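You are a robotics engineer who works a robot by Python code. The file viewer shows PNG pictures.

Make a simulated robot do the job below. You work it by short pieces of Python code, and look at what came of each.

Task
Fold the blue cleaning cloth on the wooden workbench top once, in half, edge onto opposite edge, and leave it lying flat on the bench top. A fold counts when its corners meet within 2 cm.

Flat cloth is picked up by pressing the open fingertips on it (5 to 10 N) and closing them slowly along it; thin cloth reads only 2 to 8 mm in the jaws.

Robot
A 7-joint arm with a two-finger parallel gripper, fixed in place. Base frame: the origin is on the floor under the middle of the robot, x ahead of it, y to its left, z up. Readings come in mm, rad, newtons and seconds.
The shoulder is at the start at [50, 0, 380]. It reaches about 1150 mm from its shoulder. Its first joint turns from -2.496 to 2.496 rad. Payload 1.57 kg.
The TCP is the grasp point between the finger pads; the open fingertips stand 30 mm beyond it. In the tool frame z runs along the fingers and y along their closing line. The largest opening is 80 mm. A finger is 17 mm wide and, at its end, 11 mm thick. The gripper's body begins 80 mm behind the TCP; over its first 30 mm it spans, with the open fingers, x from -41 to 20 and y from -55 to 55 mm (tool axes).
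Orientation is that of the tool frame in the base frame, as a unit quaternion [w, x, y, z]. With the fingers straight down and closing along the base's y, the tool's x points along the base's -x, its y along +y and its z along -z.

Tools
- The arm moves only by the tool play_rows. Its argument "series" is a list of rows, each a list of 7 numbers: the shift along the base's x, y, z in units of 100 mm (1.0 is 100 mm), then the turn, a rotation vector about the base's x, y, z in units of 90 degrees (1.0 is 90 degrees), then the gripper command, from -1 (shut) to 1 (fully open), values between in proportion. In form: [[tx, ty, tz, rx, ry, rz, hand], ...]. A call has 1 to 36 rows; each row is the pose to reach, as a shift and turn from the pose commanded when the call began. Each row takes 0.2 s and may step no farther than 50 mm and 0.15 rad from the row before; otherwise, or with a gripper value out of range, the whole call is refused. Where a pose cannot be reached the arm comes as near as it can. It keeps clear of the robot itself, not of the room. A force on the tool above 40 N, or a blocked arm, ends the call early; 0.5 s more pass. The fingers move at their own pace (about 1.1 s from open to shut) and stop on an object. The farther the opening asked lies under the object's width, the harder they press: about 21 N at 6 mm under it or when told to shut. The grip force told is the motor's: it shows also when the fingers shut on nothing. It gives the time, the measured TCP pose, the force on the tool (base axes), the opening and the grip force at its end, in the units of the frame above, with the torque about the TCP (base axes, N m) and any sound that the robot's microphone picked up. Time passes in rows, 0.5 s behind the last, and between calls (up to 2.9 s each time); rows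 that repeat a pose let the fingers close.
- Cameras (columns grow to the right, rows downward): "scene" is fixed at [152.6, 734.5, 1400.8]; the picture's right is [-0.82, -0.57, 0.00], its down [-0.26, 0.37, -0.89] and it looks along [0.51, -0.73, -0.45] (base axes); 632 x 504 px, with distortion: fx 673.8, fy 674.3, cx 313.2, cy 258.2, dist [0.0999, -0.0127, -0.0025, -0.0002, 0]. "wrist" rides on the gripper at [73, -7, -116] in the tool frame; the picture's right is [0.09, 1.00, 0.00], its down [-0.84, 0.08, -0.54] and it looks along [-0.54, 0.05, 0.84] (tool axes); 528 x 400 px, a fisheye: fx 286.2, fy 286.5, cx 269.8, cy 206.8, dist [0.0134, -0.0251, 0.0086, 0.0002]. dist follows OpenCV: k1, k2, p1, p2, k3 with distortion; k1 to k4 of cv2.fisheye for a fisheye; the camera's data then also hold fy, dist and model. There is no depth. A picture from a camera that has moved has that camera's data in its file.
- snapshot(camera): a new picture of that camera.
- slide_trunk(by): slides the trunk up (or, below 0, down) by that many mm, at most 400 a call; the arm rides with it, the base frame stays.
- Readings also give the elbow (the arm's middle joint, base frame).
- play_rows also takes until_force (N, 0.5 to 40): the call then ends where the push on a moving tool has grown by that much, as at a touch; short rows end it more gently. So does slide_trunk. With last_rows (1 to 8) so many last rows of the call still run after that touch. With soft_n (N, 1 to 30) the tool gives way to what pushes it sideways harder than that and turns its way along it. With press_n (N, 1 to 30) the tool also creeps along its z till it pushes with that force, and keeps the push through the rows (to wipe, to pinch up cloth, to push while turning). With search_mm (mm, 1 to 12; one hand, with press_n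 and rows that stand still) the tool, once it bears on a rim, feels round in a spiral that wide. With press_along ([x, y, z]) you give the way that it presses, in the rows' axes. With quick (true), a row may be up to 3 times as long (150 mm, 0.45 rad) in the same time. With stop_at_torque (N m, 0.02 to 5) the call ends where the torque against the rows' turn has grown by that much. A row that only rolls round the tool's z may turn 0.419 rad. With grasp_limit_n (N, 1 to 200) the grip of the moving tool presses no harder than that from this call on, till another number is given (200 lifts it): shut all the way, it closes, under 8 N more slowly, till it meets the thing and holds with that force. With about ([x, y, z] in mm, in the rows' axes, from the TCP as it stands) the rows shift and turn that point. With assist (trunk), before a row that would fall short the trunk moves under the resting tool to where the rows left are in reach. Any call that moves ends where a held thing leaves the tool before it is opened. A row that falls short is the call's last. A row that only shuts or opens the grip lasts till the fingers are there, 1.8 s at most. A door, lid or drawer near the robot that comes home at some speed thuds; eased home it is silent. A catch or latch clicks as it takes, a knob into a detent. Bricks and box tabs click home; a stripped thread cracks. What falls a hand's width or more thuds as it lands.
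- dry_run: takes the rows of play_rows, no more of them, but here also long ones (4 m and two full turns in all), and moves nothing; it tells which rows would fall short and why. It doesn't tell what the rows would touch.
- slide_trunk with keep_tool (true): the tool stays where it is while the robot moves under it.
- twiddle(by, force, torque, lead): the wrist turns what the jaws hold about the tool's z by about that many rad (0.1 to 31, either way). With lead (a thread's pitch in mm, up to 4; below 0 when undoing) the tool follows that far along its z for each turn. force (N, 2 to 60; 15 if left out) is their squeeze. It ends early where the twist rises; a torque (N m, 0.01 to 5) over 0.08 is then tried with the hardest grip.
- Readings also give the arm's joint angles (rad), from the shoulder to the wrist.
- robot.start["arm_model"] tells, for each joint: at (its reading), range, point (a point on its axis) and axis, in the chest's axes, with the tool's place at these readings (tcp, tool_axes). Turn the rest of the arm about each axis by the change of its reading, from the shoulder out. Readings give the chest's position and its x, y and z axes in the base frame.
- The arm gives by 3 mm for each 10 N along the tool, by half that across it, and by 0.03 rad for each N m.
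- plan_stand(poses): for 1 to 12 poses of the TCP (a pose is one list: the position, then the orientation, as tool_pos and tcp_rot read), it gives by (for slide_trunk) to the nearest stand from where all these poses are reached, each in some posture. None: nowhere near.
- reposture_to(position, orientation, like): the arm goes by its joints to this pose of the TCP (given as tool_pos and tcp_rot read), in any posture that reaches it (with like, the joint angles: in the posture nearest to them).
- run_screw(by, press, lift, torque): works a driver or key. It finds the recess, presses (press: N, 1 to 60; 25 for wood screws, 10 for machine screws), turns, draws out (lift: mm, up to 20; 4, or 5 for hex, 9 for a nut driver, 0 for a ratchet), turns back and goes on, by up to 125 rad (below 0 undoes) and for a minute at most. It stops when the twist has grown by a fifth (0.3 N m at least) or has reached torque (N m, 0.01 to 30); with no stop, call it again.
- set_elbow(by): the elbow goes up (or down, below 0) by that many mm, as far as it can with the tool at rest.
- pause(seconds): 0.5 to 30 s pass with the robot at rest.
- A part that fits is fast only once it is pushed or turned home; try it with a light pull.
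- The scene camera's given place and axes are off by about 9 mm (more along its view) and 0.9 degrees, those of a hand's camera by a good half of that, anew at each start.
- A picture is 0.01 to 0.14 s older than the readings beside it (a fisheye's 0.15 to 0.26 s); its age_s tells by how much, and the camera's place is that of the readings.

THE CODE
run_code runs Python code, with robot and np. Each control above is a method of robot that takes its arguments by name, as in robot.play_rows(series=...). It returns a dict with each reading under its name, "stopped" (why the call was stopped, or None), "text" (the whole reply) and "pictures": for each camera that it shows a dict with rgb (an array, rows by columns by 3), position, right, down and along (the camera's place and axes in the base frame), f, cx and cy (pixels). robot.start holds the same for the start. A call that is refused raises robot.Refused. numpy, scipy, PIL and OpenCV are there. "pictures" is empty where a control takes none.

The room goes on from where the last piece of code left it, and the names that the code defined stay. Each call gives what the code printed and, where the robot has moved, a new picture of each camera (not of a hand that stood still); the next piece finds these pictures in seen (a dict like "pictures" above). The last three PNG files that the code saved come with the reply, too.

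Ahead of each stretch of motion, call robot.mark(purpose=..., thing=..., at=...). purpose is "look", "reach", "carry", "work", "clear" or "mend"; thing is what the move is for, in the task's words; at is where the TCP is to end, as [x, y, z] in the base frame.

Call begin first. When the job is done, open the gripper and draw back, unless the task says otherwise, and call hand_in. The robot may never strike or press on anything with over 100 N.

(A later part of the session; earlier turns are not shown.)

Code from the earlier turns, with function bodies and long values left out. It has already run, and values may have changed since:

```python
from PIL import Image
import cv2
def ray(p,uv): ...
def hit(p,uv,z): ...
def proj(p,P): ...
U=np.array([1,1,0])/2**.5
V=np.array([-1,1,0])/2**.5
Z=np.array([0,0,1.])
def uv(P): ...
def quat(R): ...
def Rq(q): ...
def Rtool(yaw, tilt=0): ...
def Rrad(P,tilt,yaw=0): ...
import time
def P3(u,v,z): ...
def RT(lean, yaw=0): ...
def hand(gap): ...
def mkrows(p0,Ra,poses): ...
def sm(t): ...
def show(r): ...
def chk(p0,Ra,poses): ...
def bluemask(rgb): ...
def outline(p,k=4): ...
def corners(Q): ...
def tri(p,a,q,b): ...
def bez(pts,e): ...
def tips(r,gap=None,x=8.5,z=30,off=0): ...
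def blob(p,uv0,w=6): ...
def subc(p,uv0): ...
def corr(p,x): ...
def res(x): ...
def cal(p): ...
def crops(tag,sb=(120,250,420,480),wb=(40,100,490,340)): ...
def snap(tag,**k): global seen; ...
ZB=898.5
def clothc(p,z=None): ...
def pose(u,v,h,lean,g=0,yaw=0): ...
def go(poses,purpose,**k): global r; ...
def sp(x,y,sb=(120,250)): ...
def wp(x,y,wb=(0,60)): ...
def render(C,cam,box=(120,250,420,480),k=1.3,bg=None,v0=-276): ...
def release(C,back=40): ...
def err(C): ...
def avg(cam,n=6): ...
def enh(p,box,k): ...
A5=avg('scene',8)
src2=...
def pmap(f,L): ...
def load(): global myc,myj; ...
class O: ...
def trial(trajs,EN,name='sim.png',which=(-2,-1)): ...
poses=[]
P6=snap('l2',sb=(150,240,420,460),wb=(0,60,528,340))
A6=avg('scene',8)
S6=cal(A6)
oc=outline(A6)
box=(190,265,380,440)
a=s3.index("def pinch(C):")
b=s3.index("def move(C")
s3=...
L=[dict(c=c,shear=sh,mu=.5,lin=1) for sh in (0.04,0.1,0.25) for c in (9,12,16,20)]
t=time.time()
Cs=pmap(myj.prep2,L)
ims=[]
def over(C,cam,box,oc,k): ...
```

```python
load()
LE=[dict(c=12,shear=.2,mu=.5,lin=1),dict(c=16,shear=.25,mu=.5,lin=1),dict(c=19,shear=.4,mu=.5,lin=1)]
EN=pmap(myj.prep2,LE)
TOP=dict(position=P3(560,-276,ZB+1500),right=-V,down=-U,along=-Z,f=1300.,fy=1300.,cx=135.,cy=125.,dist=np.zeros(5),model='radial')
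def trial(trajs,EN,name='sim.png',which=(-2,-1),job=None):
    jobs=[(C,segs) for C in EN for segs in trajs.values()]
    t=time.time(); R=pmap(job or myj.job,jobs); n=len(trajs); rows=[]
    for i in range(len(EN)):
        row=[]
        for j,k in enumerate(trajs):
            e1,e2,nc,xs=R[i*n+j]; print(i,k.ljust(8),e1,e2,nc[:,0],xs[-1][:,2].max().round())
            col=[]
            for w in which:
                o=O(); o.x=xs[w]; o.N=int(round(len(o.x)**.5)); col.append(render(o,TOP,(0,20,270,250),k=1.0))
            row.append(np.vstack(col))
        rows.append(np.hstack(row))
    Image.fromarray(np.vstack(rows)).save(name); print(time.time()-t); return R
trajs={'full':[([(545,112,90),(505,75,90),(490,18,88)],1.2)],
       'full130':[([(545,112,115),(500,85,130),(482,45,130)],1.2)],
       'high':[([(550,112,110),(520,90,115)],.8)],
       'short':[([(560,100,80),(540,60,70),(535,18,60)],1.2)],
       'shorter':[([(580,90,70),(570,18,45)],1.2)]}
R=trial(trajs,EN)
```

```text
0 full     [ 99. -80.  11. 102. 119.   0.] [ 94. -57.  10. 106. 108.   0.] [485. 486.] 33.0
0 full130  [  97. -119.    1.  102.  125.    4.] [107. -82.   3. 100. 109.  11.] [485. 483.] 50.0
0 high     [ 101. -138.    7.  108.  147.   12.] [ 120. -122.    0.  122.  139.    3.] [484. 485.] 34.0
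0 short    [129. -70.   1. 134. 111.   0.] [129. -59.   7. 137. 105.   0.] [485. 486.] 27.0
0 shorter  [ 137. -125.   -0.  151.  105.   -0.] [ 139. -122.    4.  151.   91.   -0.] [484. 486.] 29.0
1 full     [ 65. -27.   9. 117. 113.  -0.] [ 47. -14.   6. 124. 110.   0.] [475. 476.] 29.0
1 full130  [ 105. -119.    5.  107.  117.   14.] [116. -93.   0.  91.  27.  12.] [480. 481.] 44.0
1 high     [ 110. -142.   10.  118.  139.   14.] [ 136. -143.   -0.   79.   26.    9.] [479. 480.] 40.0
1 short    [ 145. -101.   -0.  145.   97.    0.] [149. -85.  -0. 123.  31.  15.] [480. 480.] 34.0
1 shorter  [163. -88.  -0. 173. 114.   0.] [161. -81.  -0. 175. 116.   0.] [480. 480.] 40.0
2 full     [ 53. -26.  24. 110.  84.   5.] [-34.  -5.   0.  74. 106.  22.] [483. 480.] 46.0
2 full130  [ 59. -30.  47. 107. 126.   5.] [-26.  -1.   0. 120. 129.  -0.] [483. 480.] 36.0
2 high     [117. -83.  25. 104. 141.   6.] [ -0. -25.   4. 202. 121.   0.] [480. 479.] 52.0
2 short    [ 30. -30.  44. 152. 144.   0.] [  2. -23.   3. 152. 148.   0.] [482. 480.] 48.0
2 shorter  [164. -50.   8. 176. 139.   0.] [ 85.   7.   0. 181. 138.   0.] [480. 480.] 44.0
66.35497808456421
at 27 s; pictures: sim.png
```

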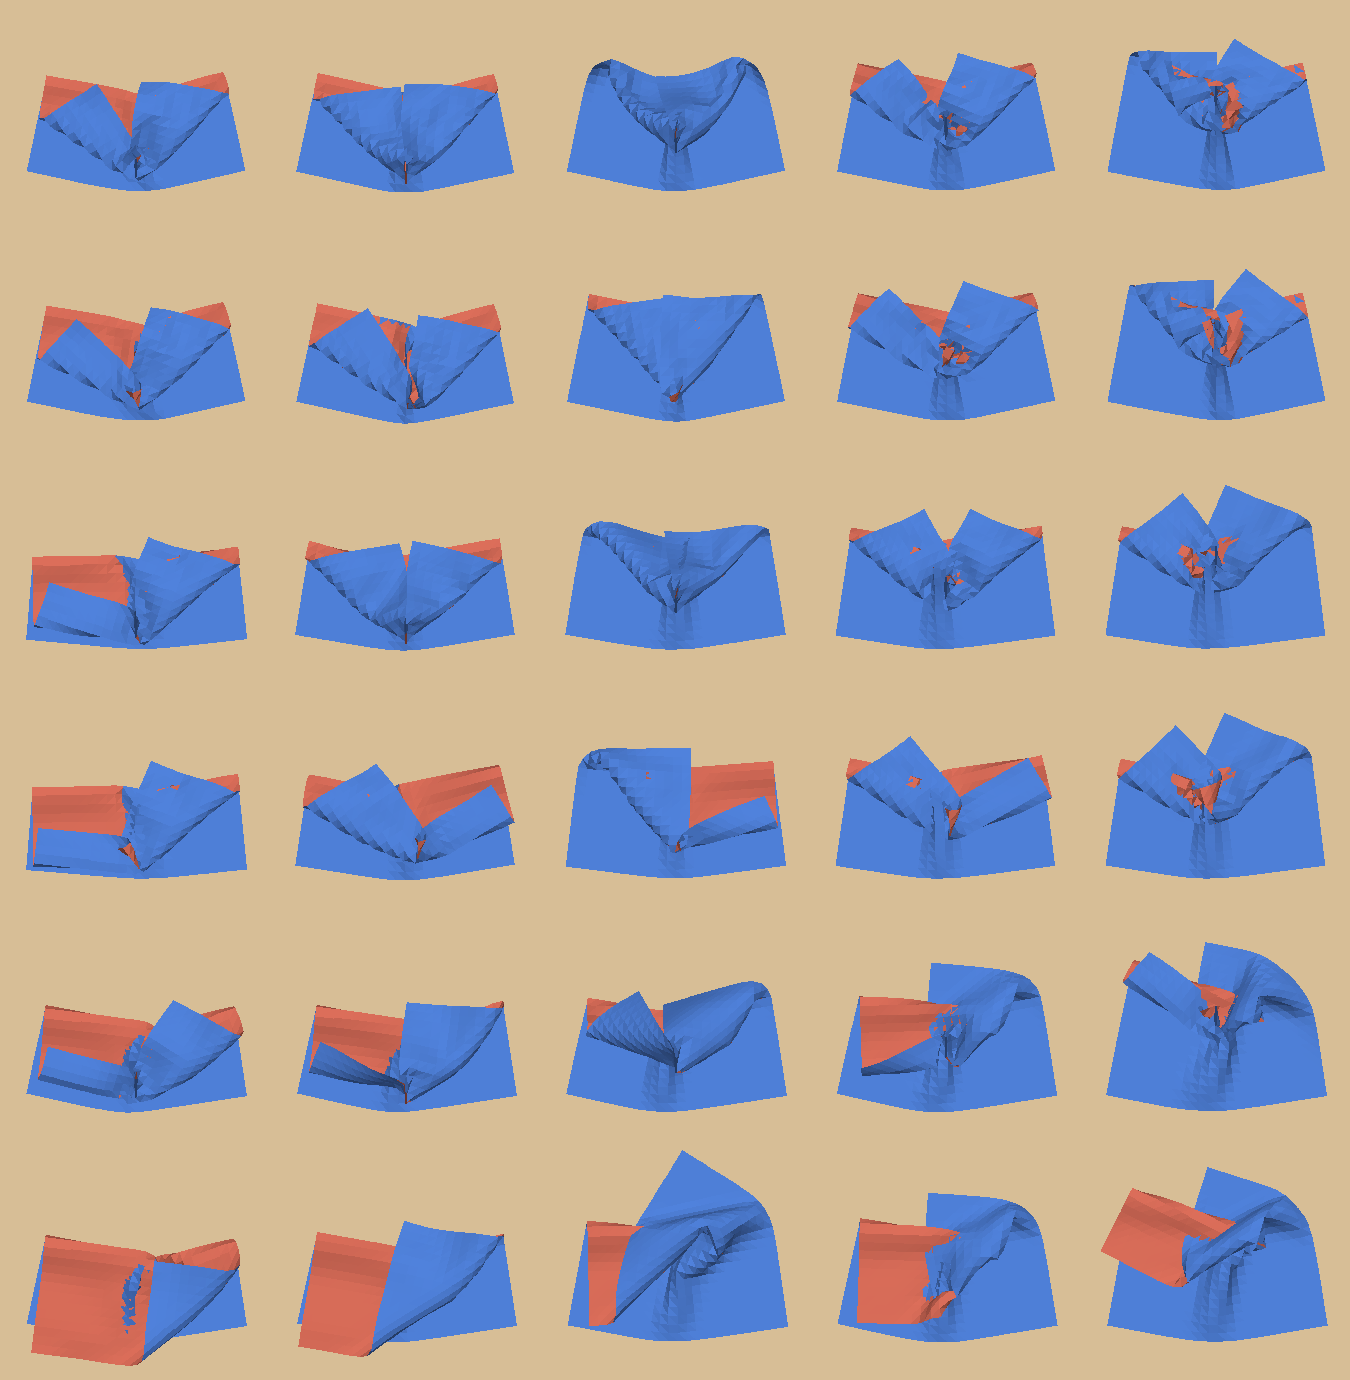

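```python
open('myj.py','a').write('''
from scipy.spatial.transform import Rotation as Rot
def RR(l,y=0,ro=0): return Rot.from_euler('z',y,degrees=True).as_matrix()@myc.Rl(l)@Rot.from_euler('z',ro,degrees=True).as_matrix()
def pinch6(C,u,v,lean,yaw,gap=28.):
    # contact line middle at (u,v); fingers close along the yawed v
    a=np.radians(yaw); e1=np.array([np.cos(a),np.sin(a),0]); e2=np.array([-np.sin(a),np.cos(a),0])
    q=C.x-[u,v,0]; s=q@e1; w=q@e2
    k=np.nonzero((abs(s)<10.6)&(abs(w)<gap/2+4)&(C.I<8))[0]; C.fix=k; x0=C.x[k].copy(); w=w[k]
    def fn(t):
        f=1-0.9*t; wi=np.clip(w,-gap/2,gap/2); y=x0+((f-1)*wi)[:,None]*e2; y[:,2]+=(gap/2-abs(wi))*np.sqrt(1-f*f); return y,None
    C.run(0.5,lambda t:fn(t**1.5)); C.run(0.1,lambda t:fn(1))
    R=RR(lean,yaw); o=np.array([u,v,0])+R@[8.5,0,-8]
    C.g6=np.r_[o,lean,yaw,0]; C.loc=(C.x[k]-o)@R
def move6(C,pts,T):
    pts=np.array([C.g6]+[list(p) for p in pts],float)
    ln=np.r_[0,np.cumsum(np.linalg.norm(np.diff(pts,axis=0),axis=1)+1e-6)]; ln/=ln[-1]
    def fn(t):
        t=0.5*t+0.5*t*t*(3-2*t)
        g=[np.interp(t,ln,pts[:,k]) for k in range(6)]; R=RR(*g[3:]); o=np.array(g[:3])
        return (o+C.loc@R.T),myc.fbox(o,R)
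    C.run(T,fn); C.g6=pts[-1]
def release6(C,d=(-40,0,5),gap=20):
    g=C.g6; C.fix=None; R=RR(*g[3:]); o=g[:3]
    C.run(0.3,lambda t:(None,myc.fbox(o,R,2+gap*t)))
    C.run(0.5,lambda t:(None,myc.fbox(o+np.array(d)*t,R,gap+2)))
    C.box=None; C.run(0.4)
def back(a):
    C,segs=a; C=mk(C); xs=[]
    for tr,T in segs: myc.move(C,tr,T); xs.append(C.x.copy())
    myc.move(C,[C.g],.2); xs.append(C.x.copy()); e=err(C); C.fix=None; C.box=None; C.run(.6); xs.append(C.x.copy())
    return e,err(C),C.cor()[2:].copy(),xs
def two(a):
    k,p=a; C=myc.Cloth(**k); C.run(.05); xs=[]; N=C.N
    pinch6(C,717-12,126-20,38,0)
    n=C.cor()[2]; s=C.g6; e=np.array([n[0]+p['du'],n[1]-20+p.get('dv',0),p['he']])
    L=p['L']; ro=p['ro']
    pts=[np.r_[myc.bez([s[:3],s[:3]+[-25,0,p['h']*1.2],e+[40,0,p['h']*1.2],e],t),38+(L-38)*t,0,ro*t] for t in np.linspace(.1,1,10)]
    move6(C,pts,2.2); xs.append(C.x.copy()); release6(C); xs.append(C.x.copy()); e1=err(C)
    c=C.x[0]; d=C.x[N+1]+C.x[2*N+2]-2*c; d/=np.linalg.norm(d); q=c+d*22
    pinch6(C,q[0],q[1],35,-10,26)
    n=C.cor()[3]; s=C.g6; e=np.array([n[0]+p['du2'],n[1]+16+p.get('dv2',0),p['he']]); h=p['h2']
    pts=[np.r_[myc.bez([s[:3],s[:3]+[-20,0,h*1.2],e+[40,0,h*1.2],e],t),35+(L-35)*t,-10,-ro*t] for t in np.linspace(.1,1,10)]
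    move6(C,pts,1.8); xs.append(C.x.copy()); release6(C); xs.append(C.x.copy())
    return e1,err(C),C.cor()[2:].copy(),xs
''')
load()
R=trial({'rev':[([(654,118,71),(680,78,54),(700,40,45),(704,12.5,41)],1.6)],
         'revhi':[([(650,130,65),(695,95,45),(715,50,41),(712,12.5,41)],1.8)]},EN,'simb.png',which=(-1,),job=myj.back)
```

```text
0 rev      [ 194. -118.    5.  201.  118.    4.] [ 195. -117.    5.  201.  119.    3.] [486. 487.] 23.0
0 revhi    [ 179. -135.    0.  202.  119.    2.] [ 180. -134.   -0.  205.  115.    1.] [504. 501.] 30.0
1 rev      [ 204. -118.    0.  209.  105.   -0.] [ 204. -117.    0.  210.  104.   -0.] [483. 480.] 27.0
1 revhi    [ 194. -124.    0.  202.  112.   -0.] [ 194. -123.    0.  202.  111.    6.] [500. 490.] 35.0
2 rev      [215. -98.   0. 224.  83.   0.] [217. -86.   0. 227.  67.   0.] [470. 471.] 18.0
2 revhi    [ 207. -112.    0.  210.  108.    0.] [ 210. -105.    0.  213.  101.    0.] [493. 491.] 40.0
25.020835161209106
at 27 s; pictures: simb.png
```

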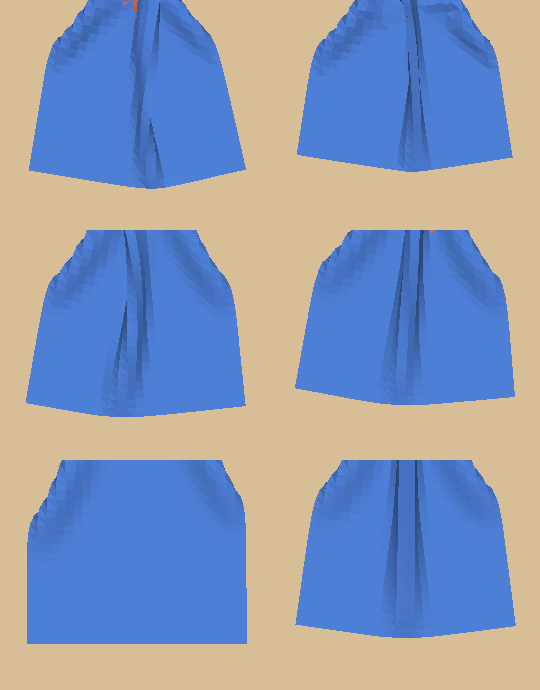

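```python
load()
b=dict(du=22,du2=22,he=16,L=85,ro=0,h=85,h2=60)
R=trial({'base':b,'low':{**b,'h':45,'h2':35},'high':{**b,'h':125,'h2':85},'roll+':{**b,'ro':70},'roll-':{**b,'ro':-70}},LE[:2],'sim.png',which=(1,2,3),job=myj.two)
```

```text
0 base     [ 33.  18.  12. 196. 126.   0.] [-6. -8.  3.  7. -5.  3.] [442. 488.] 11.0
0 low      [ 25.   8.  10. 206. 106.   0.] [-15. -12.  -1.   6.  -9.   0.] [457. 472.] 10.0
0 high     [ 54. -14.   7. 192. 158.   0.] [-21. -17. -17.  16.  -5.   3.] [452. 495.] 21.0
0 roll+    [ 38.  28.  16. 191. 142.   0.] [ 98. -21.  16.  13. -14.   0.] [433. 495.] 22.0
0 roll-    [ 69. -24.   7. 198. 114.  -0.] [ 62. -29.   2.   3.  -2.   3.] [444. 486.] 23.0
1 base     [ 66.  34.   3. 204. 122.   0.] [-9. -9. -0.  4. -6.  3.] [436. 490.] 14.0
1 low      [ 21.  17.  23. 201. 108.   0.] [-19.  -3.  -8. -13.  -4.   1.] [463. 472.] 15.0
1 high     [ 44.  20.  13. 187. 145.   0.] [-13. -26. -12.  14. -13.   1.] [431. 509.] 14.0
1 roll+    [ 53.  43.  23. 188. 150.   0.] [-22. -36. -14.  17. -18.   0.] [424. 500.] 14.0
1 roll-    [ 71.  -5.   5. 207. 133.  10.] [ 4.  3.  4. -1.  2.  3.] [438. 491.] 14.0
125.5814254283905
at 27 s; pictures: sim.png
```

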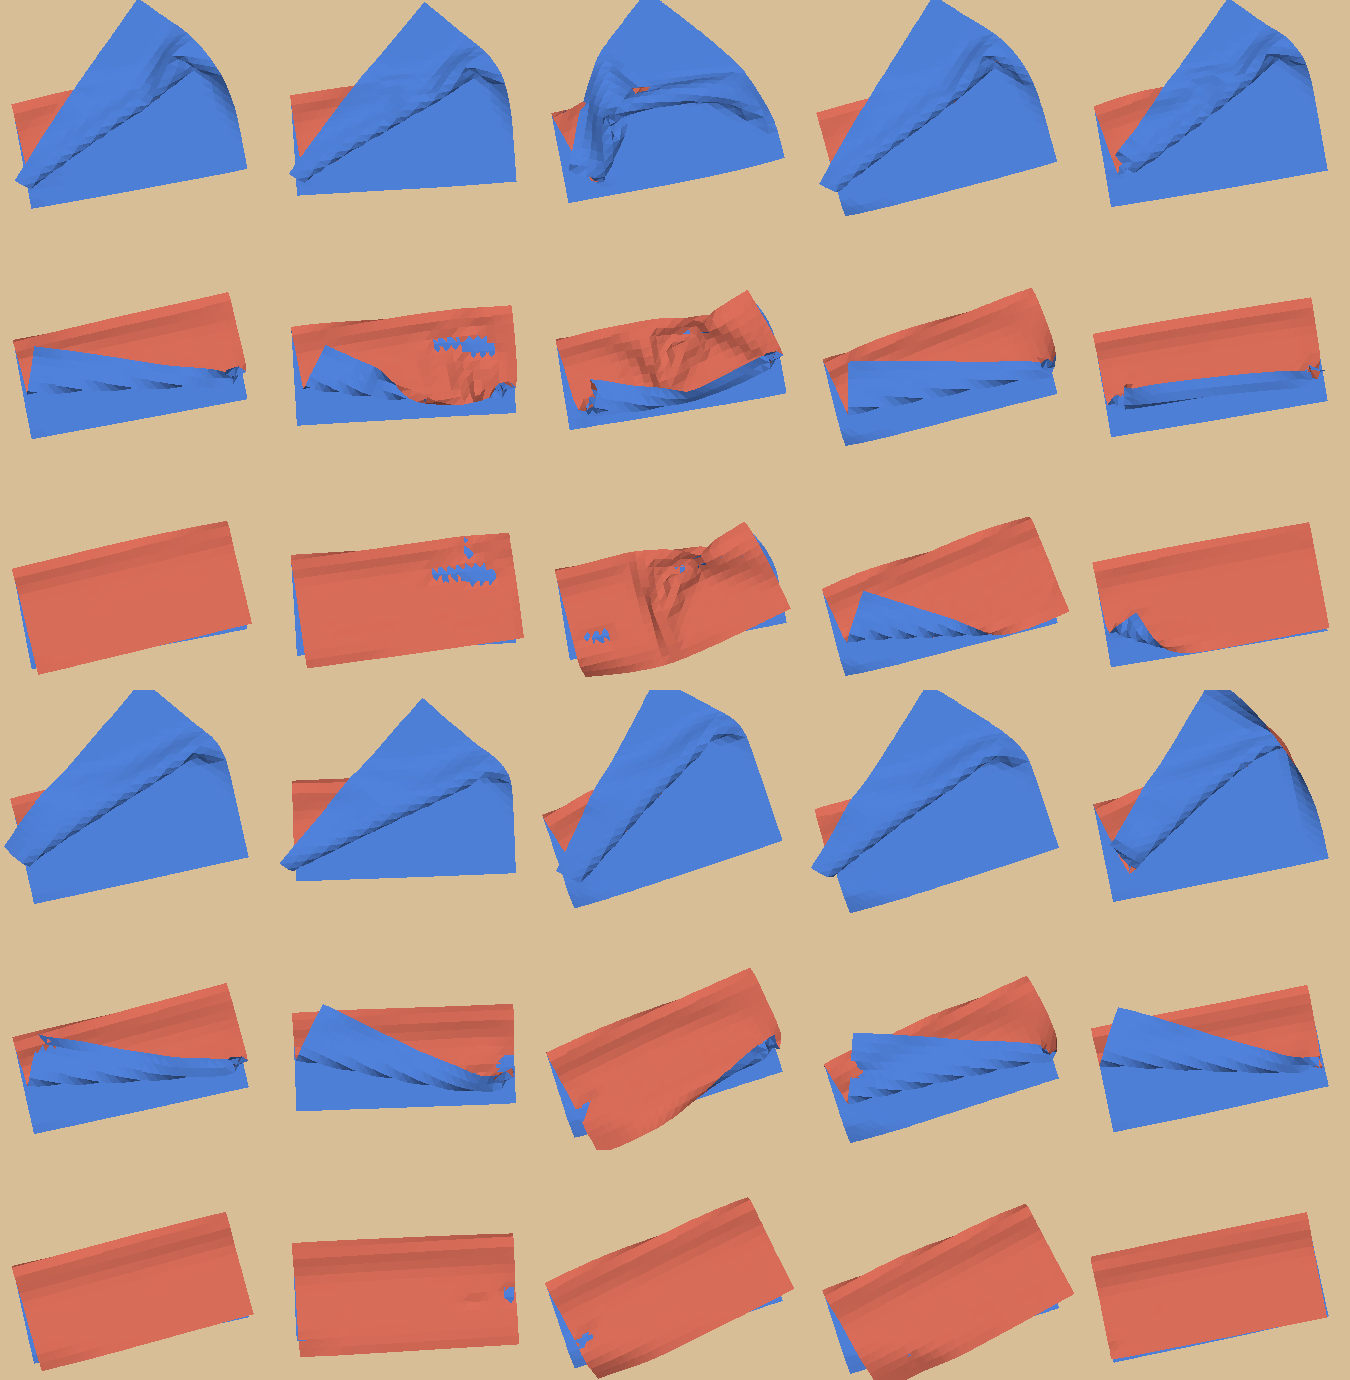

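```python
s4=s3.replace("pn*=np.sign(((x[p[:,0]]-x[p[:,1]])*pn).sum(1))[:,None]",
"""sg=np.sign(((x[p[:,0]]-x[p[:,1]])*pn).sum(1)); key=p[:,0]*10000+p[:,1]; od=np.argsort(key); p=p[od]; pn=pn[od]; sg=sg[od]; key=key[od]
                    if getattr(s,'pk',None) is not None:
                        ii=np.minimum(np.searchsorted(s.pk,key),len(s.pk)-1); dd=(s.pp[ii]*pn).sum(1); ok=(s.pk[ii]==key)&(abs(dd)>.7); sg[ok]=np.sign(dd[ok])
                    pn*=sg[:,None]; s.pk=key; s.pp=pn""")
open('myc.py','w').write(s4); load()
LE=[dict(c=12,shear=.2,mu=.5,lin=1),dict(c=16,shear=.25,mu=.5,lin=1),dict(c=19,shear=.3,mu=.5,lin=1)]
EN=pmap(myj.prep2,LE)
for d in EN: print(d['c3'][:2].ravel())
open('myj.py','a').write('''
def down(a):
    C,segs=a; C=mk(C); xs=[]
    for tr,T in segs: myc.move(C,tr,T); xs.append(C.x.copy())
    myc.move(C,[C.g],.1); xs.append(C.x.copy()); e=err(C); release(C,back=20,up=50); xs.append(C.x.copy())
    return e,err(C),C.cor()[2:].copy(),xs,C.__dict__
''')
load()
TOP['cy']=175.
def trial(trajs,EN,name='sim.png',which=(-2,-1),job=None,bx=(0,30,270,280)):
    jobs=[(C,segs) for C in EN for segs in trajs.values()]
    t=time.time(); R=pmap(job or myj.job,jobs); n=len(trajs); rows=[]
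    for i in range(len(EN)):
        row=[]
        for j,k in enumerate(trajs):
            e1,e2,nc,xs=R[i*n+j][:4]; print(i,k.ljust(8),e1,e2,nc[:,0],xs[-1][:,2].max().round())
            col=[]
            for w in which:
                o=O(); o.x=xs[w]; o.N=int(round(len(o.x)**.5)); col.append(render(o,TOP,bx,k=1.0))
            row.append(np.vstack(col))
        rows.append(np.hstack(row))
    Image.fromarray(np.vstack(rows)).save(name); print(time.time()-t); return R
trajs={'a':[([(600,90,65),(585,50,50),(555,20,45)],1.4)],
       'b':[([(630,95,70),(620,55,55),(585,20,45)],1.4)],
       'c':[([(660,95,75),(655,55,60),(615,20,45)],1.5)],
       'd':[([(680,90,85),(685,55,80),(660,20,60)],1.6)],
       'e':[([(600,80,100),(590,50,95),(560,45,90)],1.2)]}
RD=trial(trajs,EN,which=(-1,),job=myj.down)
```

```text
[633. -12.  24. 642.  17.  27.]
[643. -11.  28. 653.   6.  27.]
[651.  -6.  26. 659.   1.  29.]
0 a        [ 134. -110.    0.  151.   92.    0.] [ 136. -102.    0.  160.   77.    0.] [484. 485.] 32.0
0 b        [ 133. -122.    0.  176.  133.    0.] [ 131. -121.    0.  184.  129.    0.] [482. 484.] 37.0
0 c        [ 180. -120.    0.  195.  113.    0.] [ 181. -116.    0.  198.  104.    0.] [484. 484.] 36.0
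0 d        [ 198. -115.    0.  199.  123.   -0.] [ 204. -107.   -0.  203.  119.    0.] [493. 491.] 24.0
0 e        [ 125. -122.   -0.  158.  137.    0.] [ 127. -121.   -0.  159.  136.    0.] [483. 484.] 36.0
1 a        [ 163. -113.   -0.  146.   76.    0.] [ 171. -107.   -0.  136.   46.    1.] [481. 480.] 30.0
1 b        [ 187. -108.    0.  152.   31.    4.] [ 196. -104.    0.  107.    9.   10.] [475. 481.] 33.0
1 c        [197. -90.  -0. 195.  89.   0.] [202. -72.  -0. 244.  54.  -0.] [473. 479.] 43.0
1 d        [ 213. -108.   -0.  224.   40.   37.] [221. -91.   0. 249.  41.   0.] [483. 490.] 36.0
1 e        [177. -97.   0. 176.  83.  -0.] [ 206. -107.    0.  158.   32.    1.] [479. 480.] 48.0
2 a        [ 179. -105.    0.  127.   37.   17.] [ 197. -115.    0.   38.   11.    3.] [476. 478.] 38.0
2 b        [ 185. -109.    0.  175.   59.   13.] [ 195. -110.    0.   97.    4.    3.] [479. 479.] 42.0
2 c        [197. -96.   0. 219.  64.   8.] [251.  13.   0. 252.  14.   0.] [462. 476.] 0.0
2 d        [239. -59.  20. 211.  38.  38.] [249. -41.   0. 249.  43.  -0.] [488. 491.] 46.0
2 e        [ 174. -122.    0.  102.   22.   46.] [ 192. -114.    0.   64.   19.    3.] [479. 479.] 51.0
74.70001316070557
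at 27 s; pictures: sim.png
```

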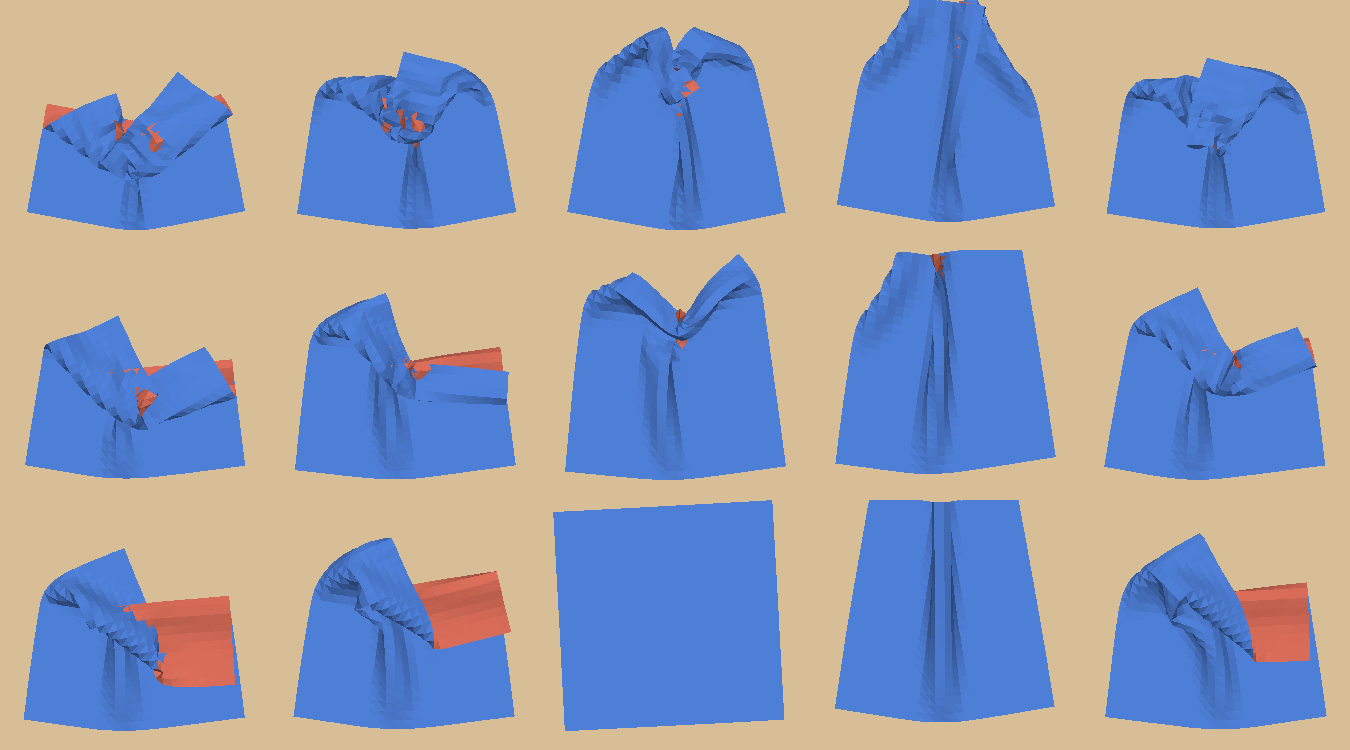

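```python
open('myj.py','a').write('''
def grab(C,side,lean,yaw):
    N=C.N; j=(C.J if side<0 else N-1-C.J)
    k=np.nonzero((C.I<=2)&(j<=2)&(C.I+j>=1)&(C.I+j<=3))[0]; C.fix=k; m=C.x[k].mean(0)
    R=RR(lean,yaw); o=m+[0,0,8]; C.g6=np.r_[o,lean,yaw,0]; C.loc=(C.x[k]-o)@R
def pull(C,side,p):
    grab(C,side,35,p.get('y0',0)*side)
    n=C.cor()[2 if side>0 else 3]; s=C.g6; e=np.array([n[0]+p['du'],n[1]-side*p['dv'],p['he']]); h=p['h']
    pts=[np.r_[myc.bez([s[:3],s[:3]+[p.get('su',-10),side*p.get('sv',20),h*1.2],e+[50,0,h*1.2],e],t),35+(p['L']-35)*t,s[4]+(p.get('y1',0)*side-s[4])*t,side*p['ro']*t] for t in np.linspace(.1,1,10)]
    move6(C,pts,1.6); x=C.x.copy(); release6(C); return [x,C.x.copy()]
def pulls(a):
    C,p=a; C=mk(C); xs=[C.x.copy()]; s=p.get('first',1)
    xs+=pull(C,s,p); e1=err(C); xs+=pull(C,-s,p)
    return e1,err(C),C.cor()[2:].copy(),xs
''')
load()
DA=[RD[0][4],RD[5][4]]
b=dict(du=22,dv=12,he=16,L=80,ro=0,h=45)
R=trial({'base':b,'Rfirst':{**b,'first':-1},'side':{**b,'sv':70,'su':0},'ro-':{**b,'ro':-60},'ro+':{**b,'ro':60}},DA,which=(2,3,4),job=myj.pulls,bx=(0,70,270,290))
```

```text
0 base     [ 17.   4.  23. 156.  70.   0.] [ 98. -12.   8.  83.  -3.   4.] [481. 485.] 19.0
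0 Rfirst   [142. -48.   0.  16.  15.  25.] [ 28.   5.  20. 126.  29.  14.] [483. 483.] 21.0
0 side     [ 14.   9.   6. 157.  71.   0.] [121. -23.   4.  66. -16.  11.] [482. 485.] 19.0
0 ro-      [  7.   3.   7. 161.  72.   0.] [105. -10.   6.  18.  24.  40.] [484. 485.] 40.0
0 ro+      [ 35.   3.   6. 157.  73.   0.] [104. -25.  13.  47.  24.  15.] [479. 485.] 24.0
1 base     [ 31.  13.  23. 137.  47.   1.] [-8. -2.  3.  0. -4.  3.] [478. 478.] 29.0
1 Rfirst   [ 173. -114.   -0.   10.   -6.    3.] [ 44.  10.  31. 106.  20.  11.] [480. 479.] 31.0
1 side     [ 47.  18.  28. 124.  36.  11.] [ 95. -43.   7.   9.  -6.   3.] [479. 478.] 26.0
1 ro-      [ 50.  10.  28. 148.  40.   0.] [ 4.  5.  3. -8.  4.  2.] [480. 479.] 26.0
1 ro+      [ 34. -26.  14. -22.  18.  -0.] [ 14. -45.  15.  18. -14.   1.] [477. 478.] 27.0
85.16344428062439
at 27 s; pictures: sim.png
```

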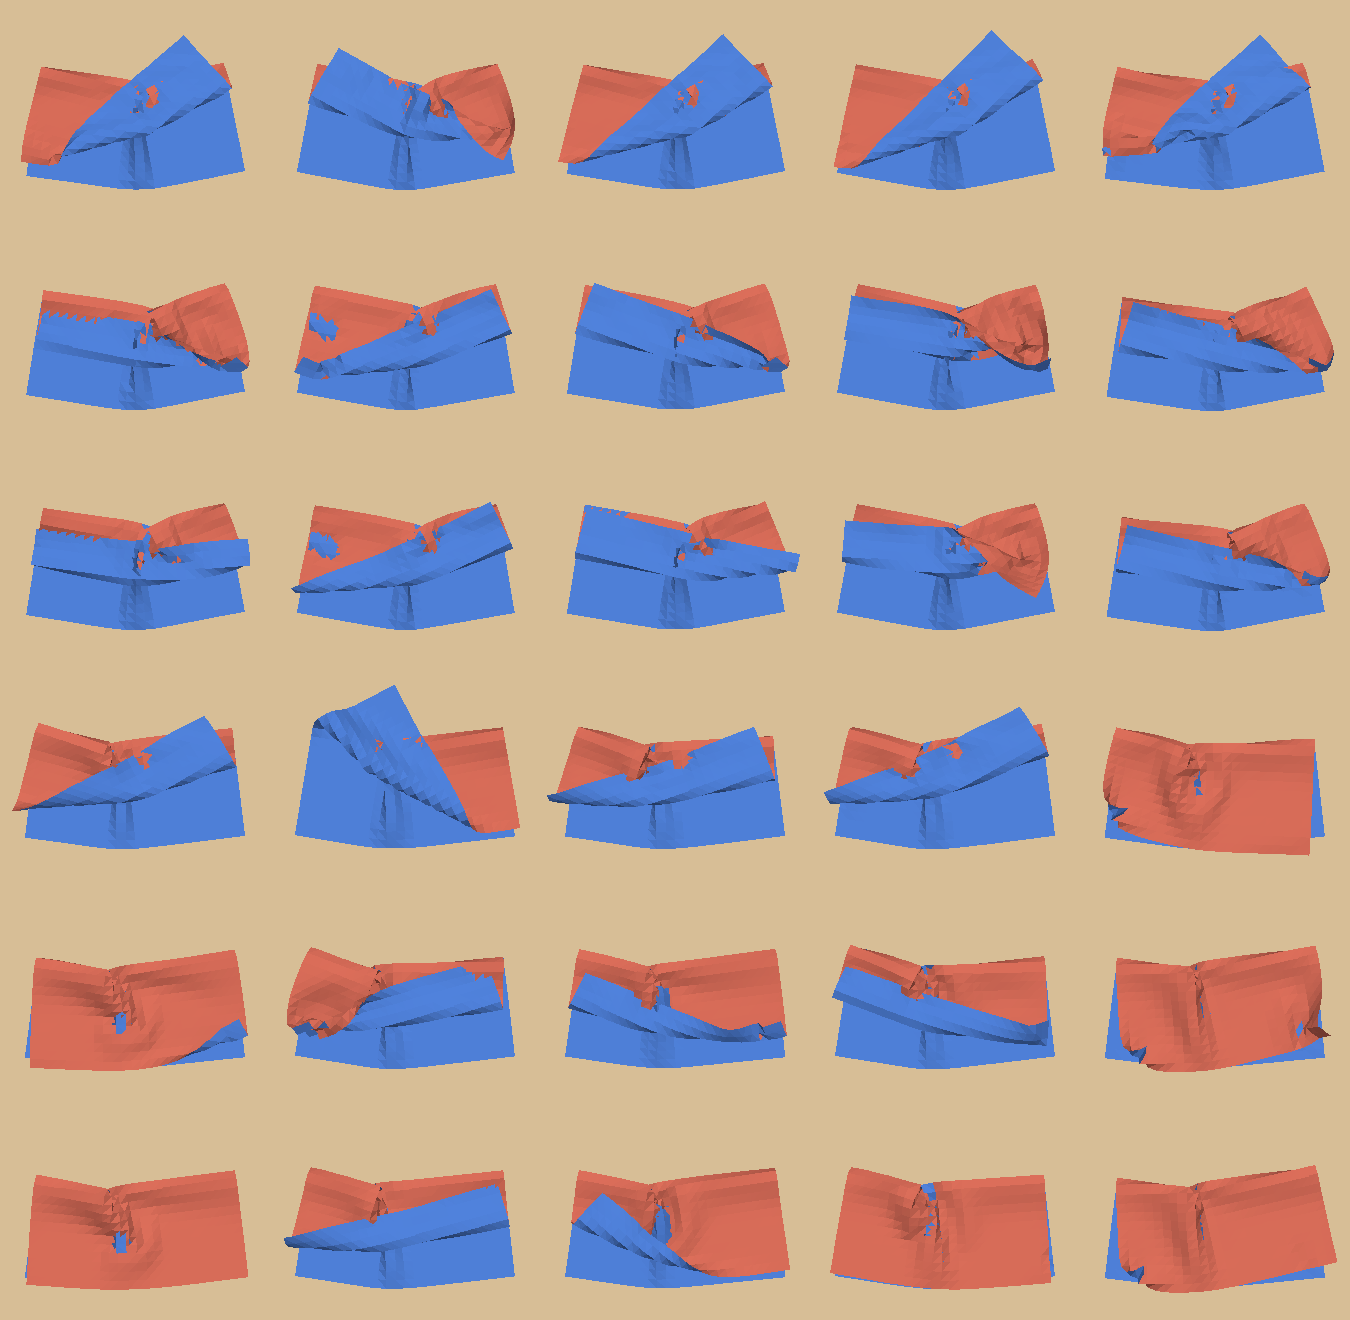

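```python
open('myj.py','a').write('''
def back2(a):
    C,segs=a; C=mk(C); xs=[]; log=[]
    for tr,T in segs:
        myc.move(C,tr,T); xs.append(C.x.copy())
    myc.move(C,[C.g],.1); xs.append(C.x.copy()); e=err(C); C.fix=None; C.box=None; C.run(.6); xs.append(C.x.copy())
    return e,err(C),C.cor()[2:].copy(),xs,C.__dict__
''')
load()
TOP['cy']=200.
trajs={'R1':[([(600,90,65),(585,50,50),(555,22,45)],1.1),([(630,30,42),(705,14,41)],1.1)],
       'R2':[([(600,90,65),(580,50,50)],.9),([(640,45,42),(705,14,41)],1.1)],
       'R3':[([(625,95,65),(615,55,50),(595,22,42)],1.1),([(650,22,42),(705,14,41)],.9)],
       'R4':[([(650,95,65),(645,55,50),(630,20,42)],1.1),([(705,14,41)],.7)],
       'R5':[([(650,115,100),(685,85,100),(700,50,70),(704,14,41)],1.8)]}
RB=trial(trajs,EN,which=(-1,),job=myj.back2,bx=(0,30,270,310))
```

```text
0 R1       [252. -17.  -0. 245.  59.   0.] [253.  -6.  -0. 245.  59.   0.] [487. 489.] 25.0
0 R2       [212. -90.   0. 242.  70.   0.] [213. -89.   0. 242.  70.   0.] [484. 489.] 23.0
0 R3       [223. -78.  -0. 241.  80.   0.] [224. -78.  -0. 244.  69.   0.] [480. 489.] 21.0
0 R4       [ 204. -105.   -0.  186.  128.    2.] [ 206. -103.    5.  187.  128.    2.] [484. 500.] 25.0
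0 R5       [ 210. -106.    0.  211.  102.    0.] [ 211. -104.   -0.  212.  101.    0.] [494. 501.] 17.0
1 R1       [254. -25.   0. 254.  17.  -0.] [252.   0.   0. 252.   0.  -0.] [474. 474.] 0.0
1 R2       [253. -22.   0. 239.  76.  -0.] [252. -10.   0. 252.  11.   0.] [474. 475.] 21.0
1 R3       [207. -92.   0. 253.  18.   0.] [210. -89.   0. 252.  14.   0.] [486. 475.] 33.0
1 R4       [206. -92.  -0. 193. 109.   0.] [209. -82.  -0. 196. 100.   0.] [474. 473.] 18.0
1 R5       [250. -44.  -0. 227.  77.  -0.] [250. -38.  -0. 249.  36.   0.] [492. 497.] 39.0
2 R1       [254. -29.   0. 255.  17.   0.] [252.  -2.   0. 252.  -2.   0.] [480. 478.] 0.0
2 R2       [252. -22.   0. 252.  19.   0.] [252.  -2.   0. 252.  -1.   0.] [471. 469.] 0.0
2 R3       [252. -26.   0. 254.  16.   0.] [252.  -3.   0. 252.  -3.   0.] [472. 469.] 0.0
2 R4       [ 189. -105.    0.  254.   19.   -0.] [195. -96.  -0. 252.  -3.  -0.] [474. 471.] 19.0
2 R5       [250. -46.  -0. 248.  52.  -0.] [250. -44.   0. 248.  50.  -0.] [493. 500.] 37.0
44.5864942073822
at 27 s; pictures: sim.png
```

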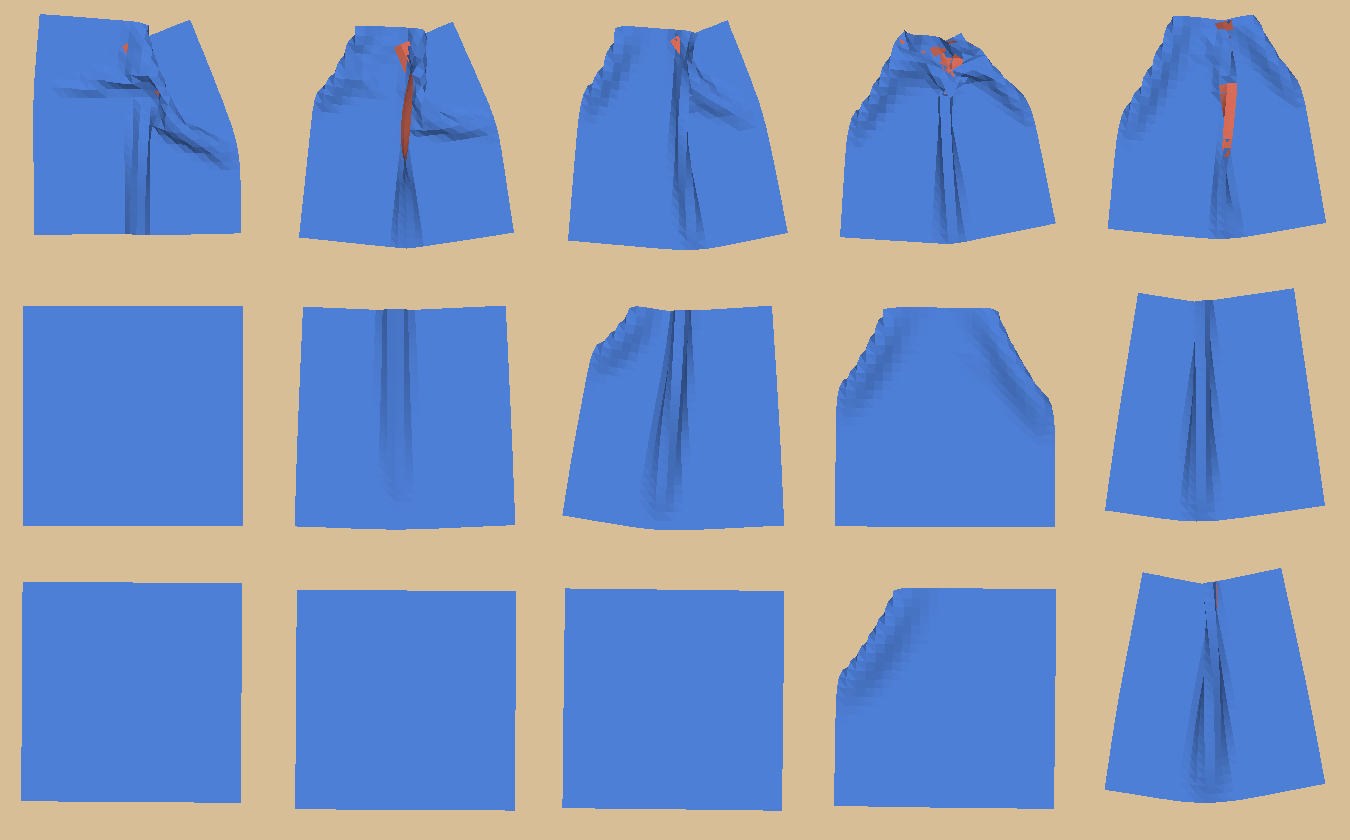

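```python
load()
F=([(560,105,80),(520,65,80),(505,25,75)],1.2)
trajs={'F,back':[F,([(560,28,55),(630,28,42),(705,14,41)],1.4)],
       'F,b,vlow':[F,([(560,28,55),(660,20,45)],1.0),([(600,16,55),(540,16,70),(495,16,85)],1.2)],
       'F,b,low':[F,([(560,28,55),(660,30,45)],1.0),([(600,45,75),(540,45,90),(495,20,90)],1.2)],
       'F,over':[F,([(460,20,110),(440,10,140)],.7),([(470,25,115),(495,16,90)],.6)],
       'F,short':[F,([(550,22,70)],.4),([(495,16,88)],.5)]}
RB=trial(trajs,EN,which=(-2,-1),job=myj.job,bx=(0,70,270,310))
```

```text
0 F,back   [179.  -8.   0. 147.  -9.   0.] [180. -11.   0. 143. -11.   0.] [513. 523.] 34.0
0 F,b,vlow [111. -61.  11. 118.  70.   2.] [116. -63.   6. 121.  67.   0.] [473. 468.] 28.0
0 F,b,low  [ 109. -140.   21.  104.   66.   21.] [ 117. -131.    6.  115.   66.   16.] [485. 487.] 32.0
0 F,over   [ 83. -43.  11.  96.  45.  12.] [ 67. -12.   7.  62.   7.   7.] [483. 480.] 26.0
0 F,short  [107. -72.  17. 100.  63.   5.] [108. -44.  11.  99.  45.   9.] [484. 485.] 27.0
1 F,back   [252. -28.  -0. 254.  16.  -0.] [252. -13.  -0. 251. -13.  -0.] [485. 473.] 0.0
1 F,b,vlow [ 64. -42.  17.  73.  22.  16.] [32. -8.  7. 36. -6.  6.] [495. 472.] 15.0
1 F,b,low  [ 98. -90.   0. 134. 116.  19.] [ 81. -50.  17. 144. 114.   1.] [486. 471.] 52.0
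1 F,over   [ 95. -39.  16.  90.  41.  15.] [-33.   1.  -3. -42.   1.  -4.] [471. 478.] 28.0
1 F,short  [ 89. -38.  17.  92.  36.  17.] [63. -8.  9. 39. -5.  7.] [471. 473.] 19.0
2 F,back   [252. -24.   0. 253.  18.  -0.] [252.  -3.   0. 252.  -3.  -0.] [472. 468.] 0.0
2 F,b,vlow [116. -42.   0.  54.  25.  19.] [108. -12.   7.   9.   3.   6.] [453. 477.] 24.0
2 F,b,low  [129. -55.  12. 102.  51.  19.] [-19.  -7.  -4. -12.  -5.   2.] [455. 480.] 17.0
2 F,over   [ 90. -44.  11.  90.  40.  14.] [-33.  -1.  -2. -31.  -0.  -2.] [471. 470.] 18.0
2 F,short  [ 90. -46.  17.  84.  37.  18.] [47. -1. 10. 49. -1.  9.] [472. 466.] 22.0
105.60675144195557
at 27 s; pictures: sim.png
```

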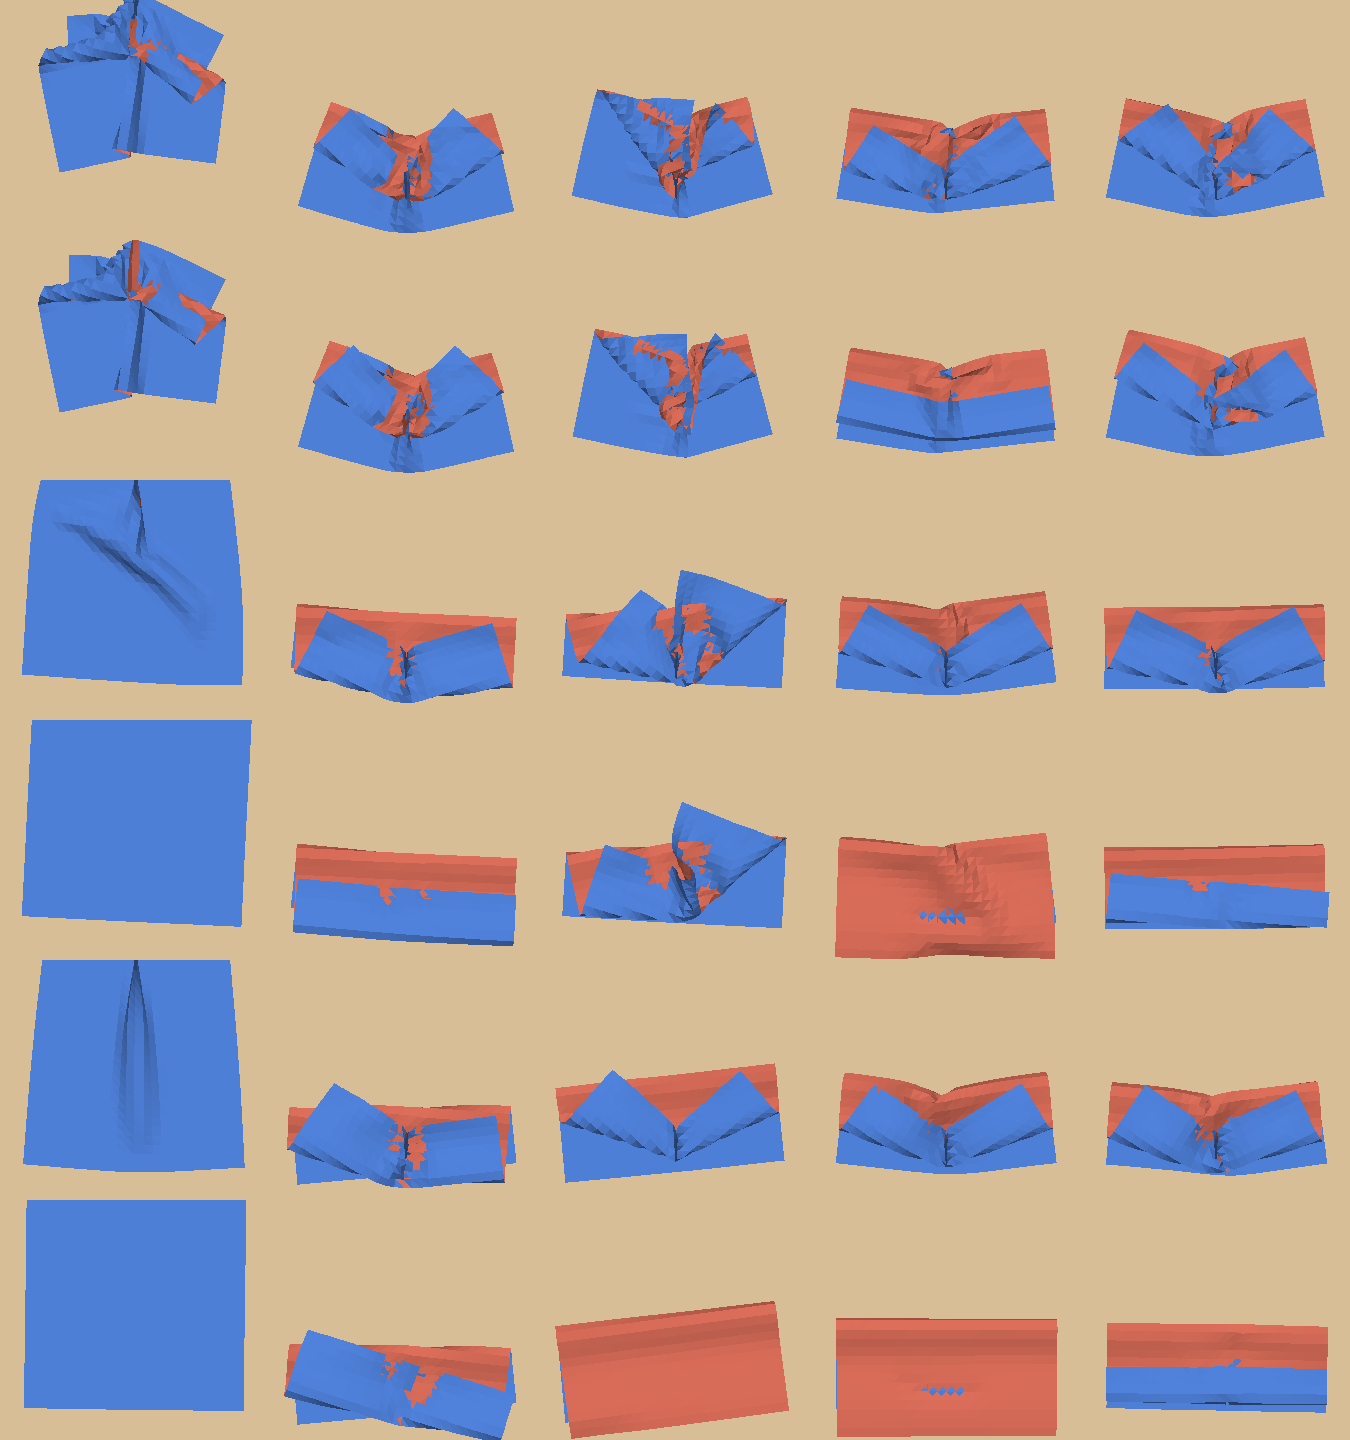

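```python
load()
trajs={'circ':[([(560,105,85),(530,65,85),(512,20,85)],1.5)],
       'a+low':[([(600,90,65),(585,50,55),(555,25,60),(512,20,85)],1.7)],
       'diag':[([(550,55,75),(512,20,85)],1.5)],
       'circ50':[([(560,105,65),(530,65,50),(512,18,45)],1.5)],
       'diag120':[([(560,95,115),(520,60,120),(505,45,118)],1.5)]}
RB=trial(trajs,EN,which=(-2,-1),job=myj.job,bx=(0,110,270,310))
```

```text
0 circ     [ 125. -118.    0.  122.   95.    6.] [129. -72.   0.  86.  18.   7.] [484. 486.] 42.0
0 a+low    [121. -66.   6. 129. 140.  13.] [116. -44.  13. 137. 137.  -0.] [484. 485.] 39.0
0 diag     [ 127. -103.    0.  121.  120.   -0.] [128. -73.   0. 130. 117.   0.] [484. 485.] 44.0
0 circ50   [117. -83.   9. 112. 128.  -0.] [102. -53.  10. 116. 120.  -0.] [486. 484.] 43.0
0 diag120  [ 122. -113.    0.  124.  126.    0.] [ 127. -106.    0.  121.  126.   -0.] [484. 486.] 53.0
1 circ     [119. -62.  14. 124.  60.  12.] [ 4.  6.  3. -8.  6. -2.] [478. 479.] 31.0
1 a+low    [126. -89.   0. 139. 107.   5.] [132. -72.   0. 158.  97.   0.] [480. 481.] 45.0
1 diag     [124. -69.  11. 128.  66.  10.] [106. -41.  13.   7.  -5.   6.] [480. 480.] 26.0
1 circ50   [111. -60.  12. 106.  49.  16.] [46. -0.  8. 65.  5.  7.] [473. 474.] 19.0
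1 diag120  [ 127. -136.    0.  131.  106.    8.] [ 136. -139.   -0.    7.   -5.    3.] [480. 480.] 32.0
2 circ     [123. -63.   5.  88.  31.  17.] [-21.   7.   0. -10.   8.   3.] [478. 480.] 29.0
2 a+low    [169. -97.   1. 112.  40.  20.] [166. -93.   0.   1.   1.   3.] [450. 476.] 32.0
2 diag     [ 134. -115.    0.   61.   25.   37.] [ 138. -123.    0.  -15.   -3.    2.] [479. 480.] 33.0
2 circ50   [ 126. -101.    0.   68.   27.   12.] [ -3.  14.   2. -29.  16.  -5.] [472. 466.] 18.0
2 diag120  [ 129. -134.   -0.   94.   38.   28.] [ 183. -132.    0.    5.   19.    3.] [479. 480.] 44.0
55.688886404037476
at 27 s; pictures: sim.png
```

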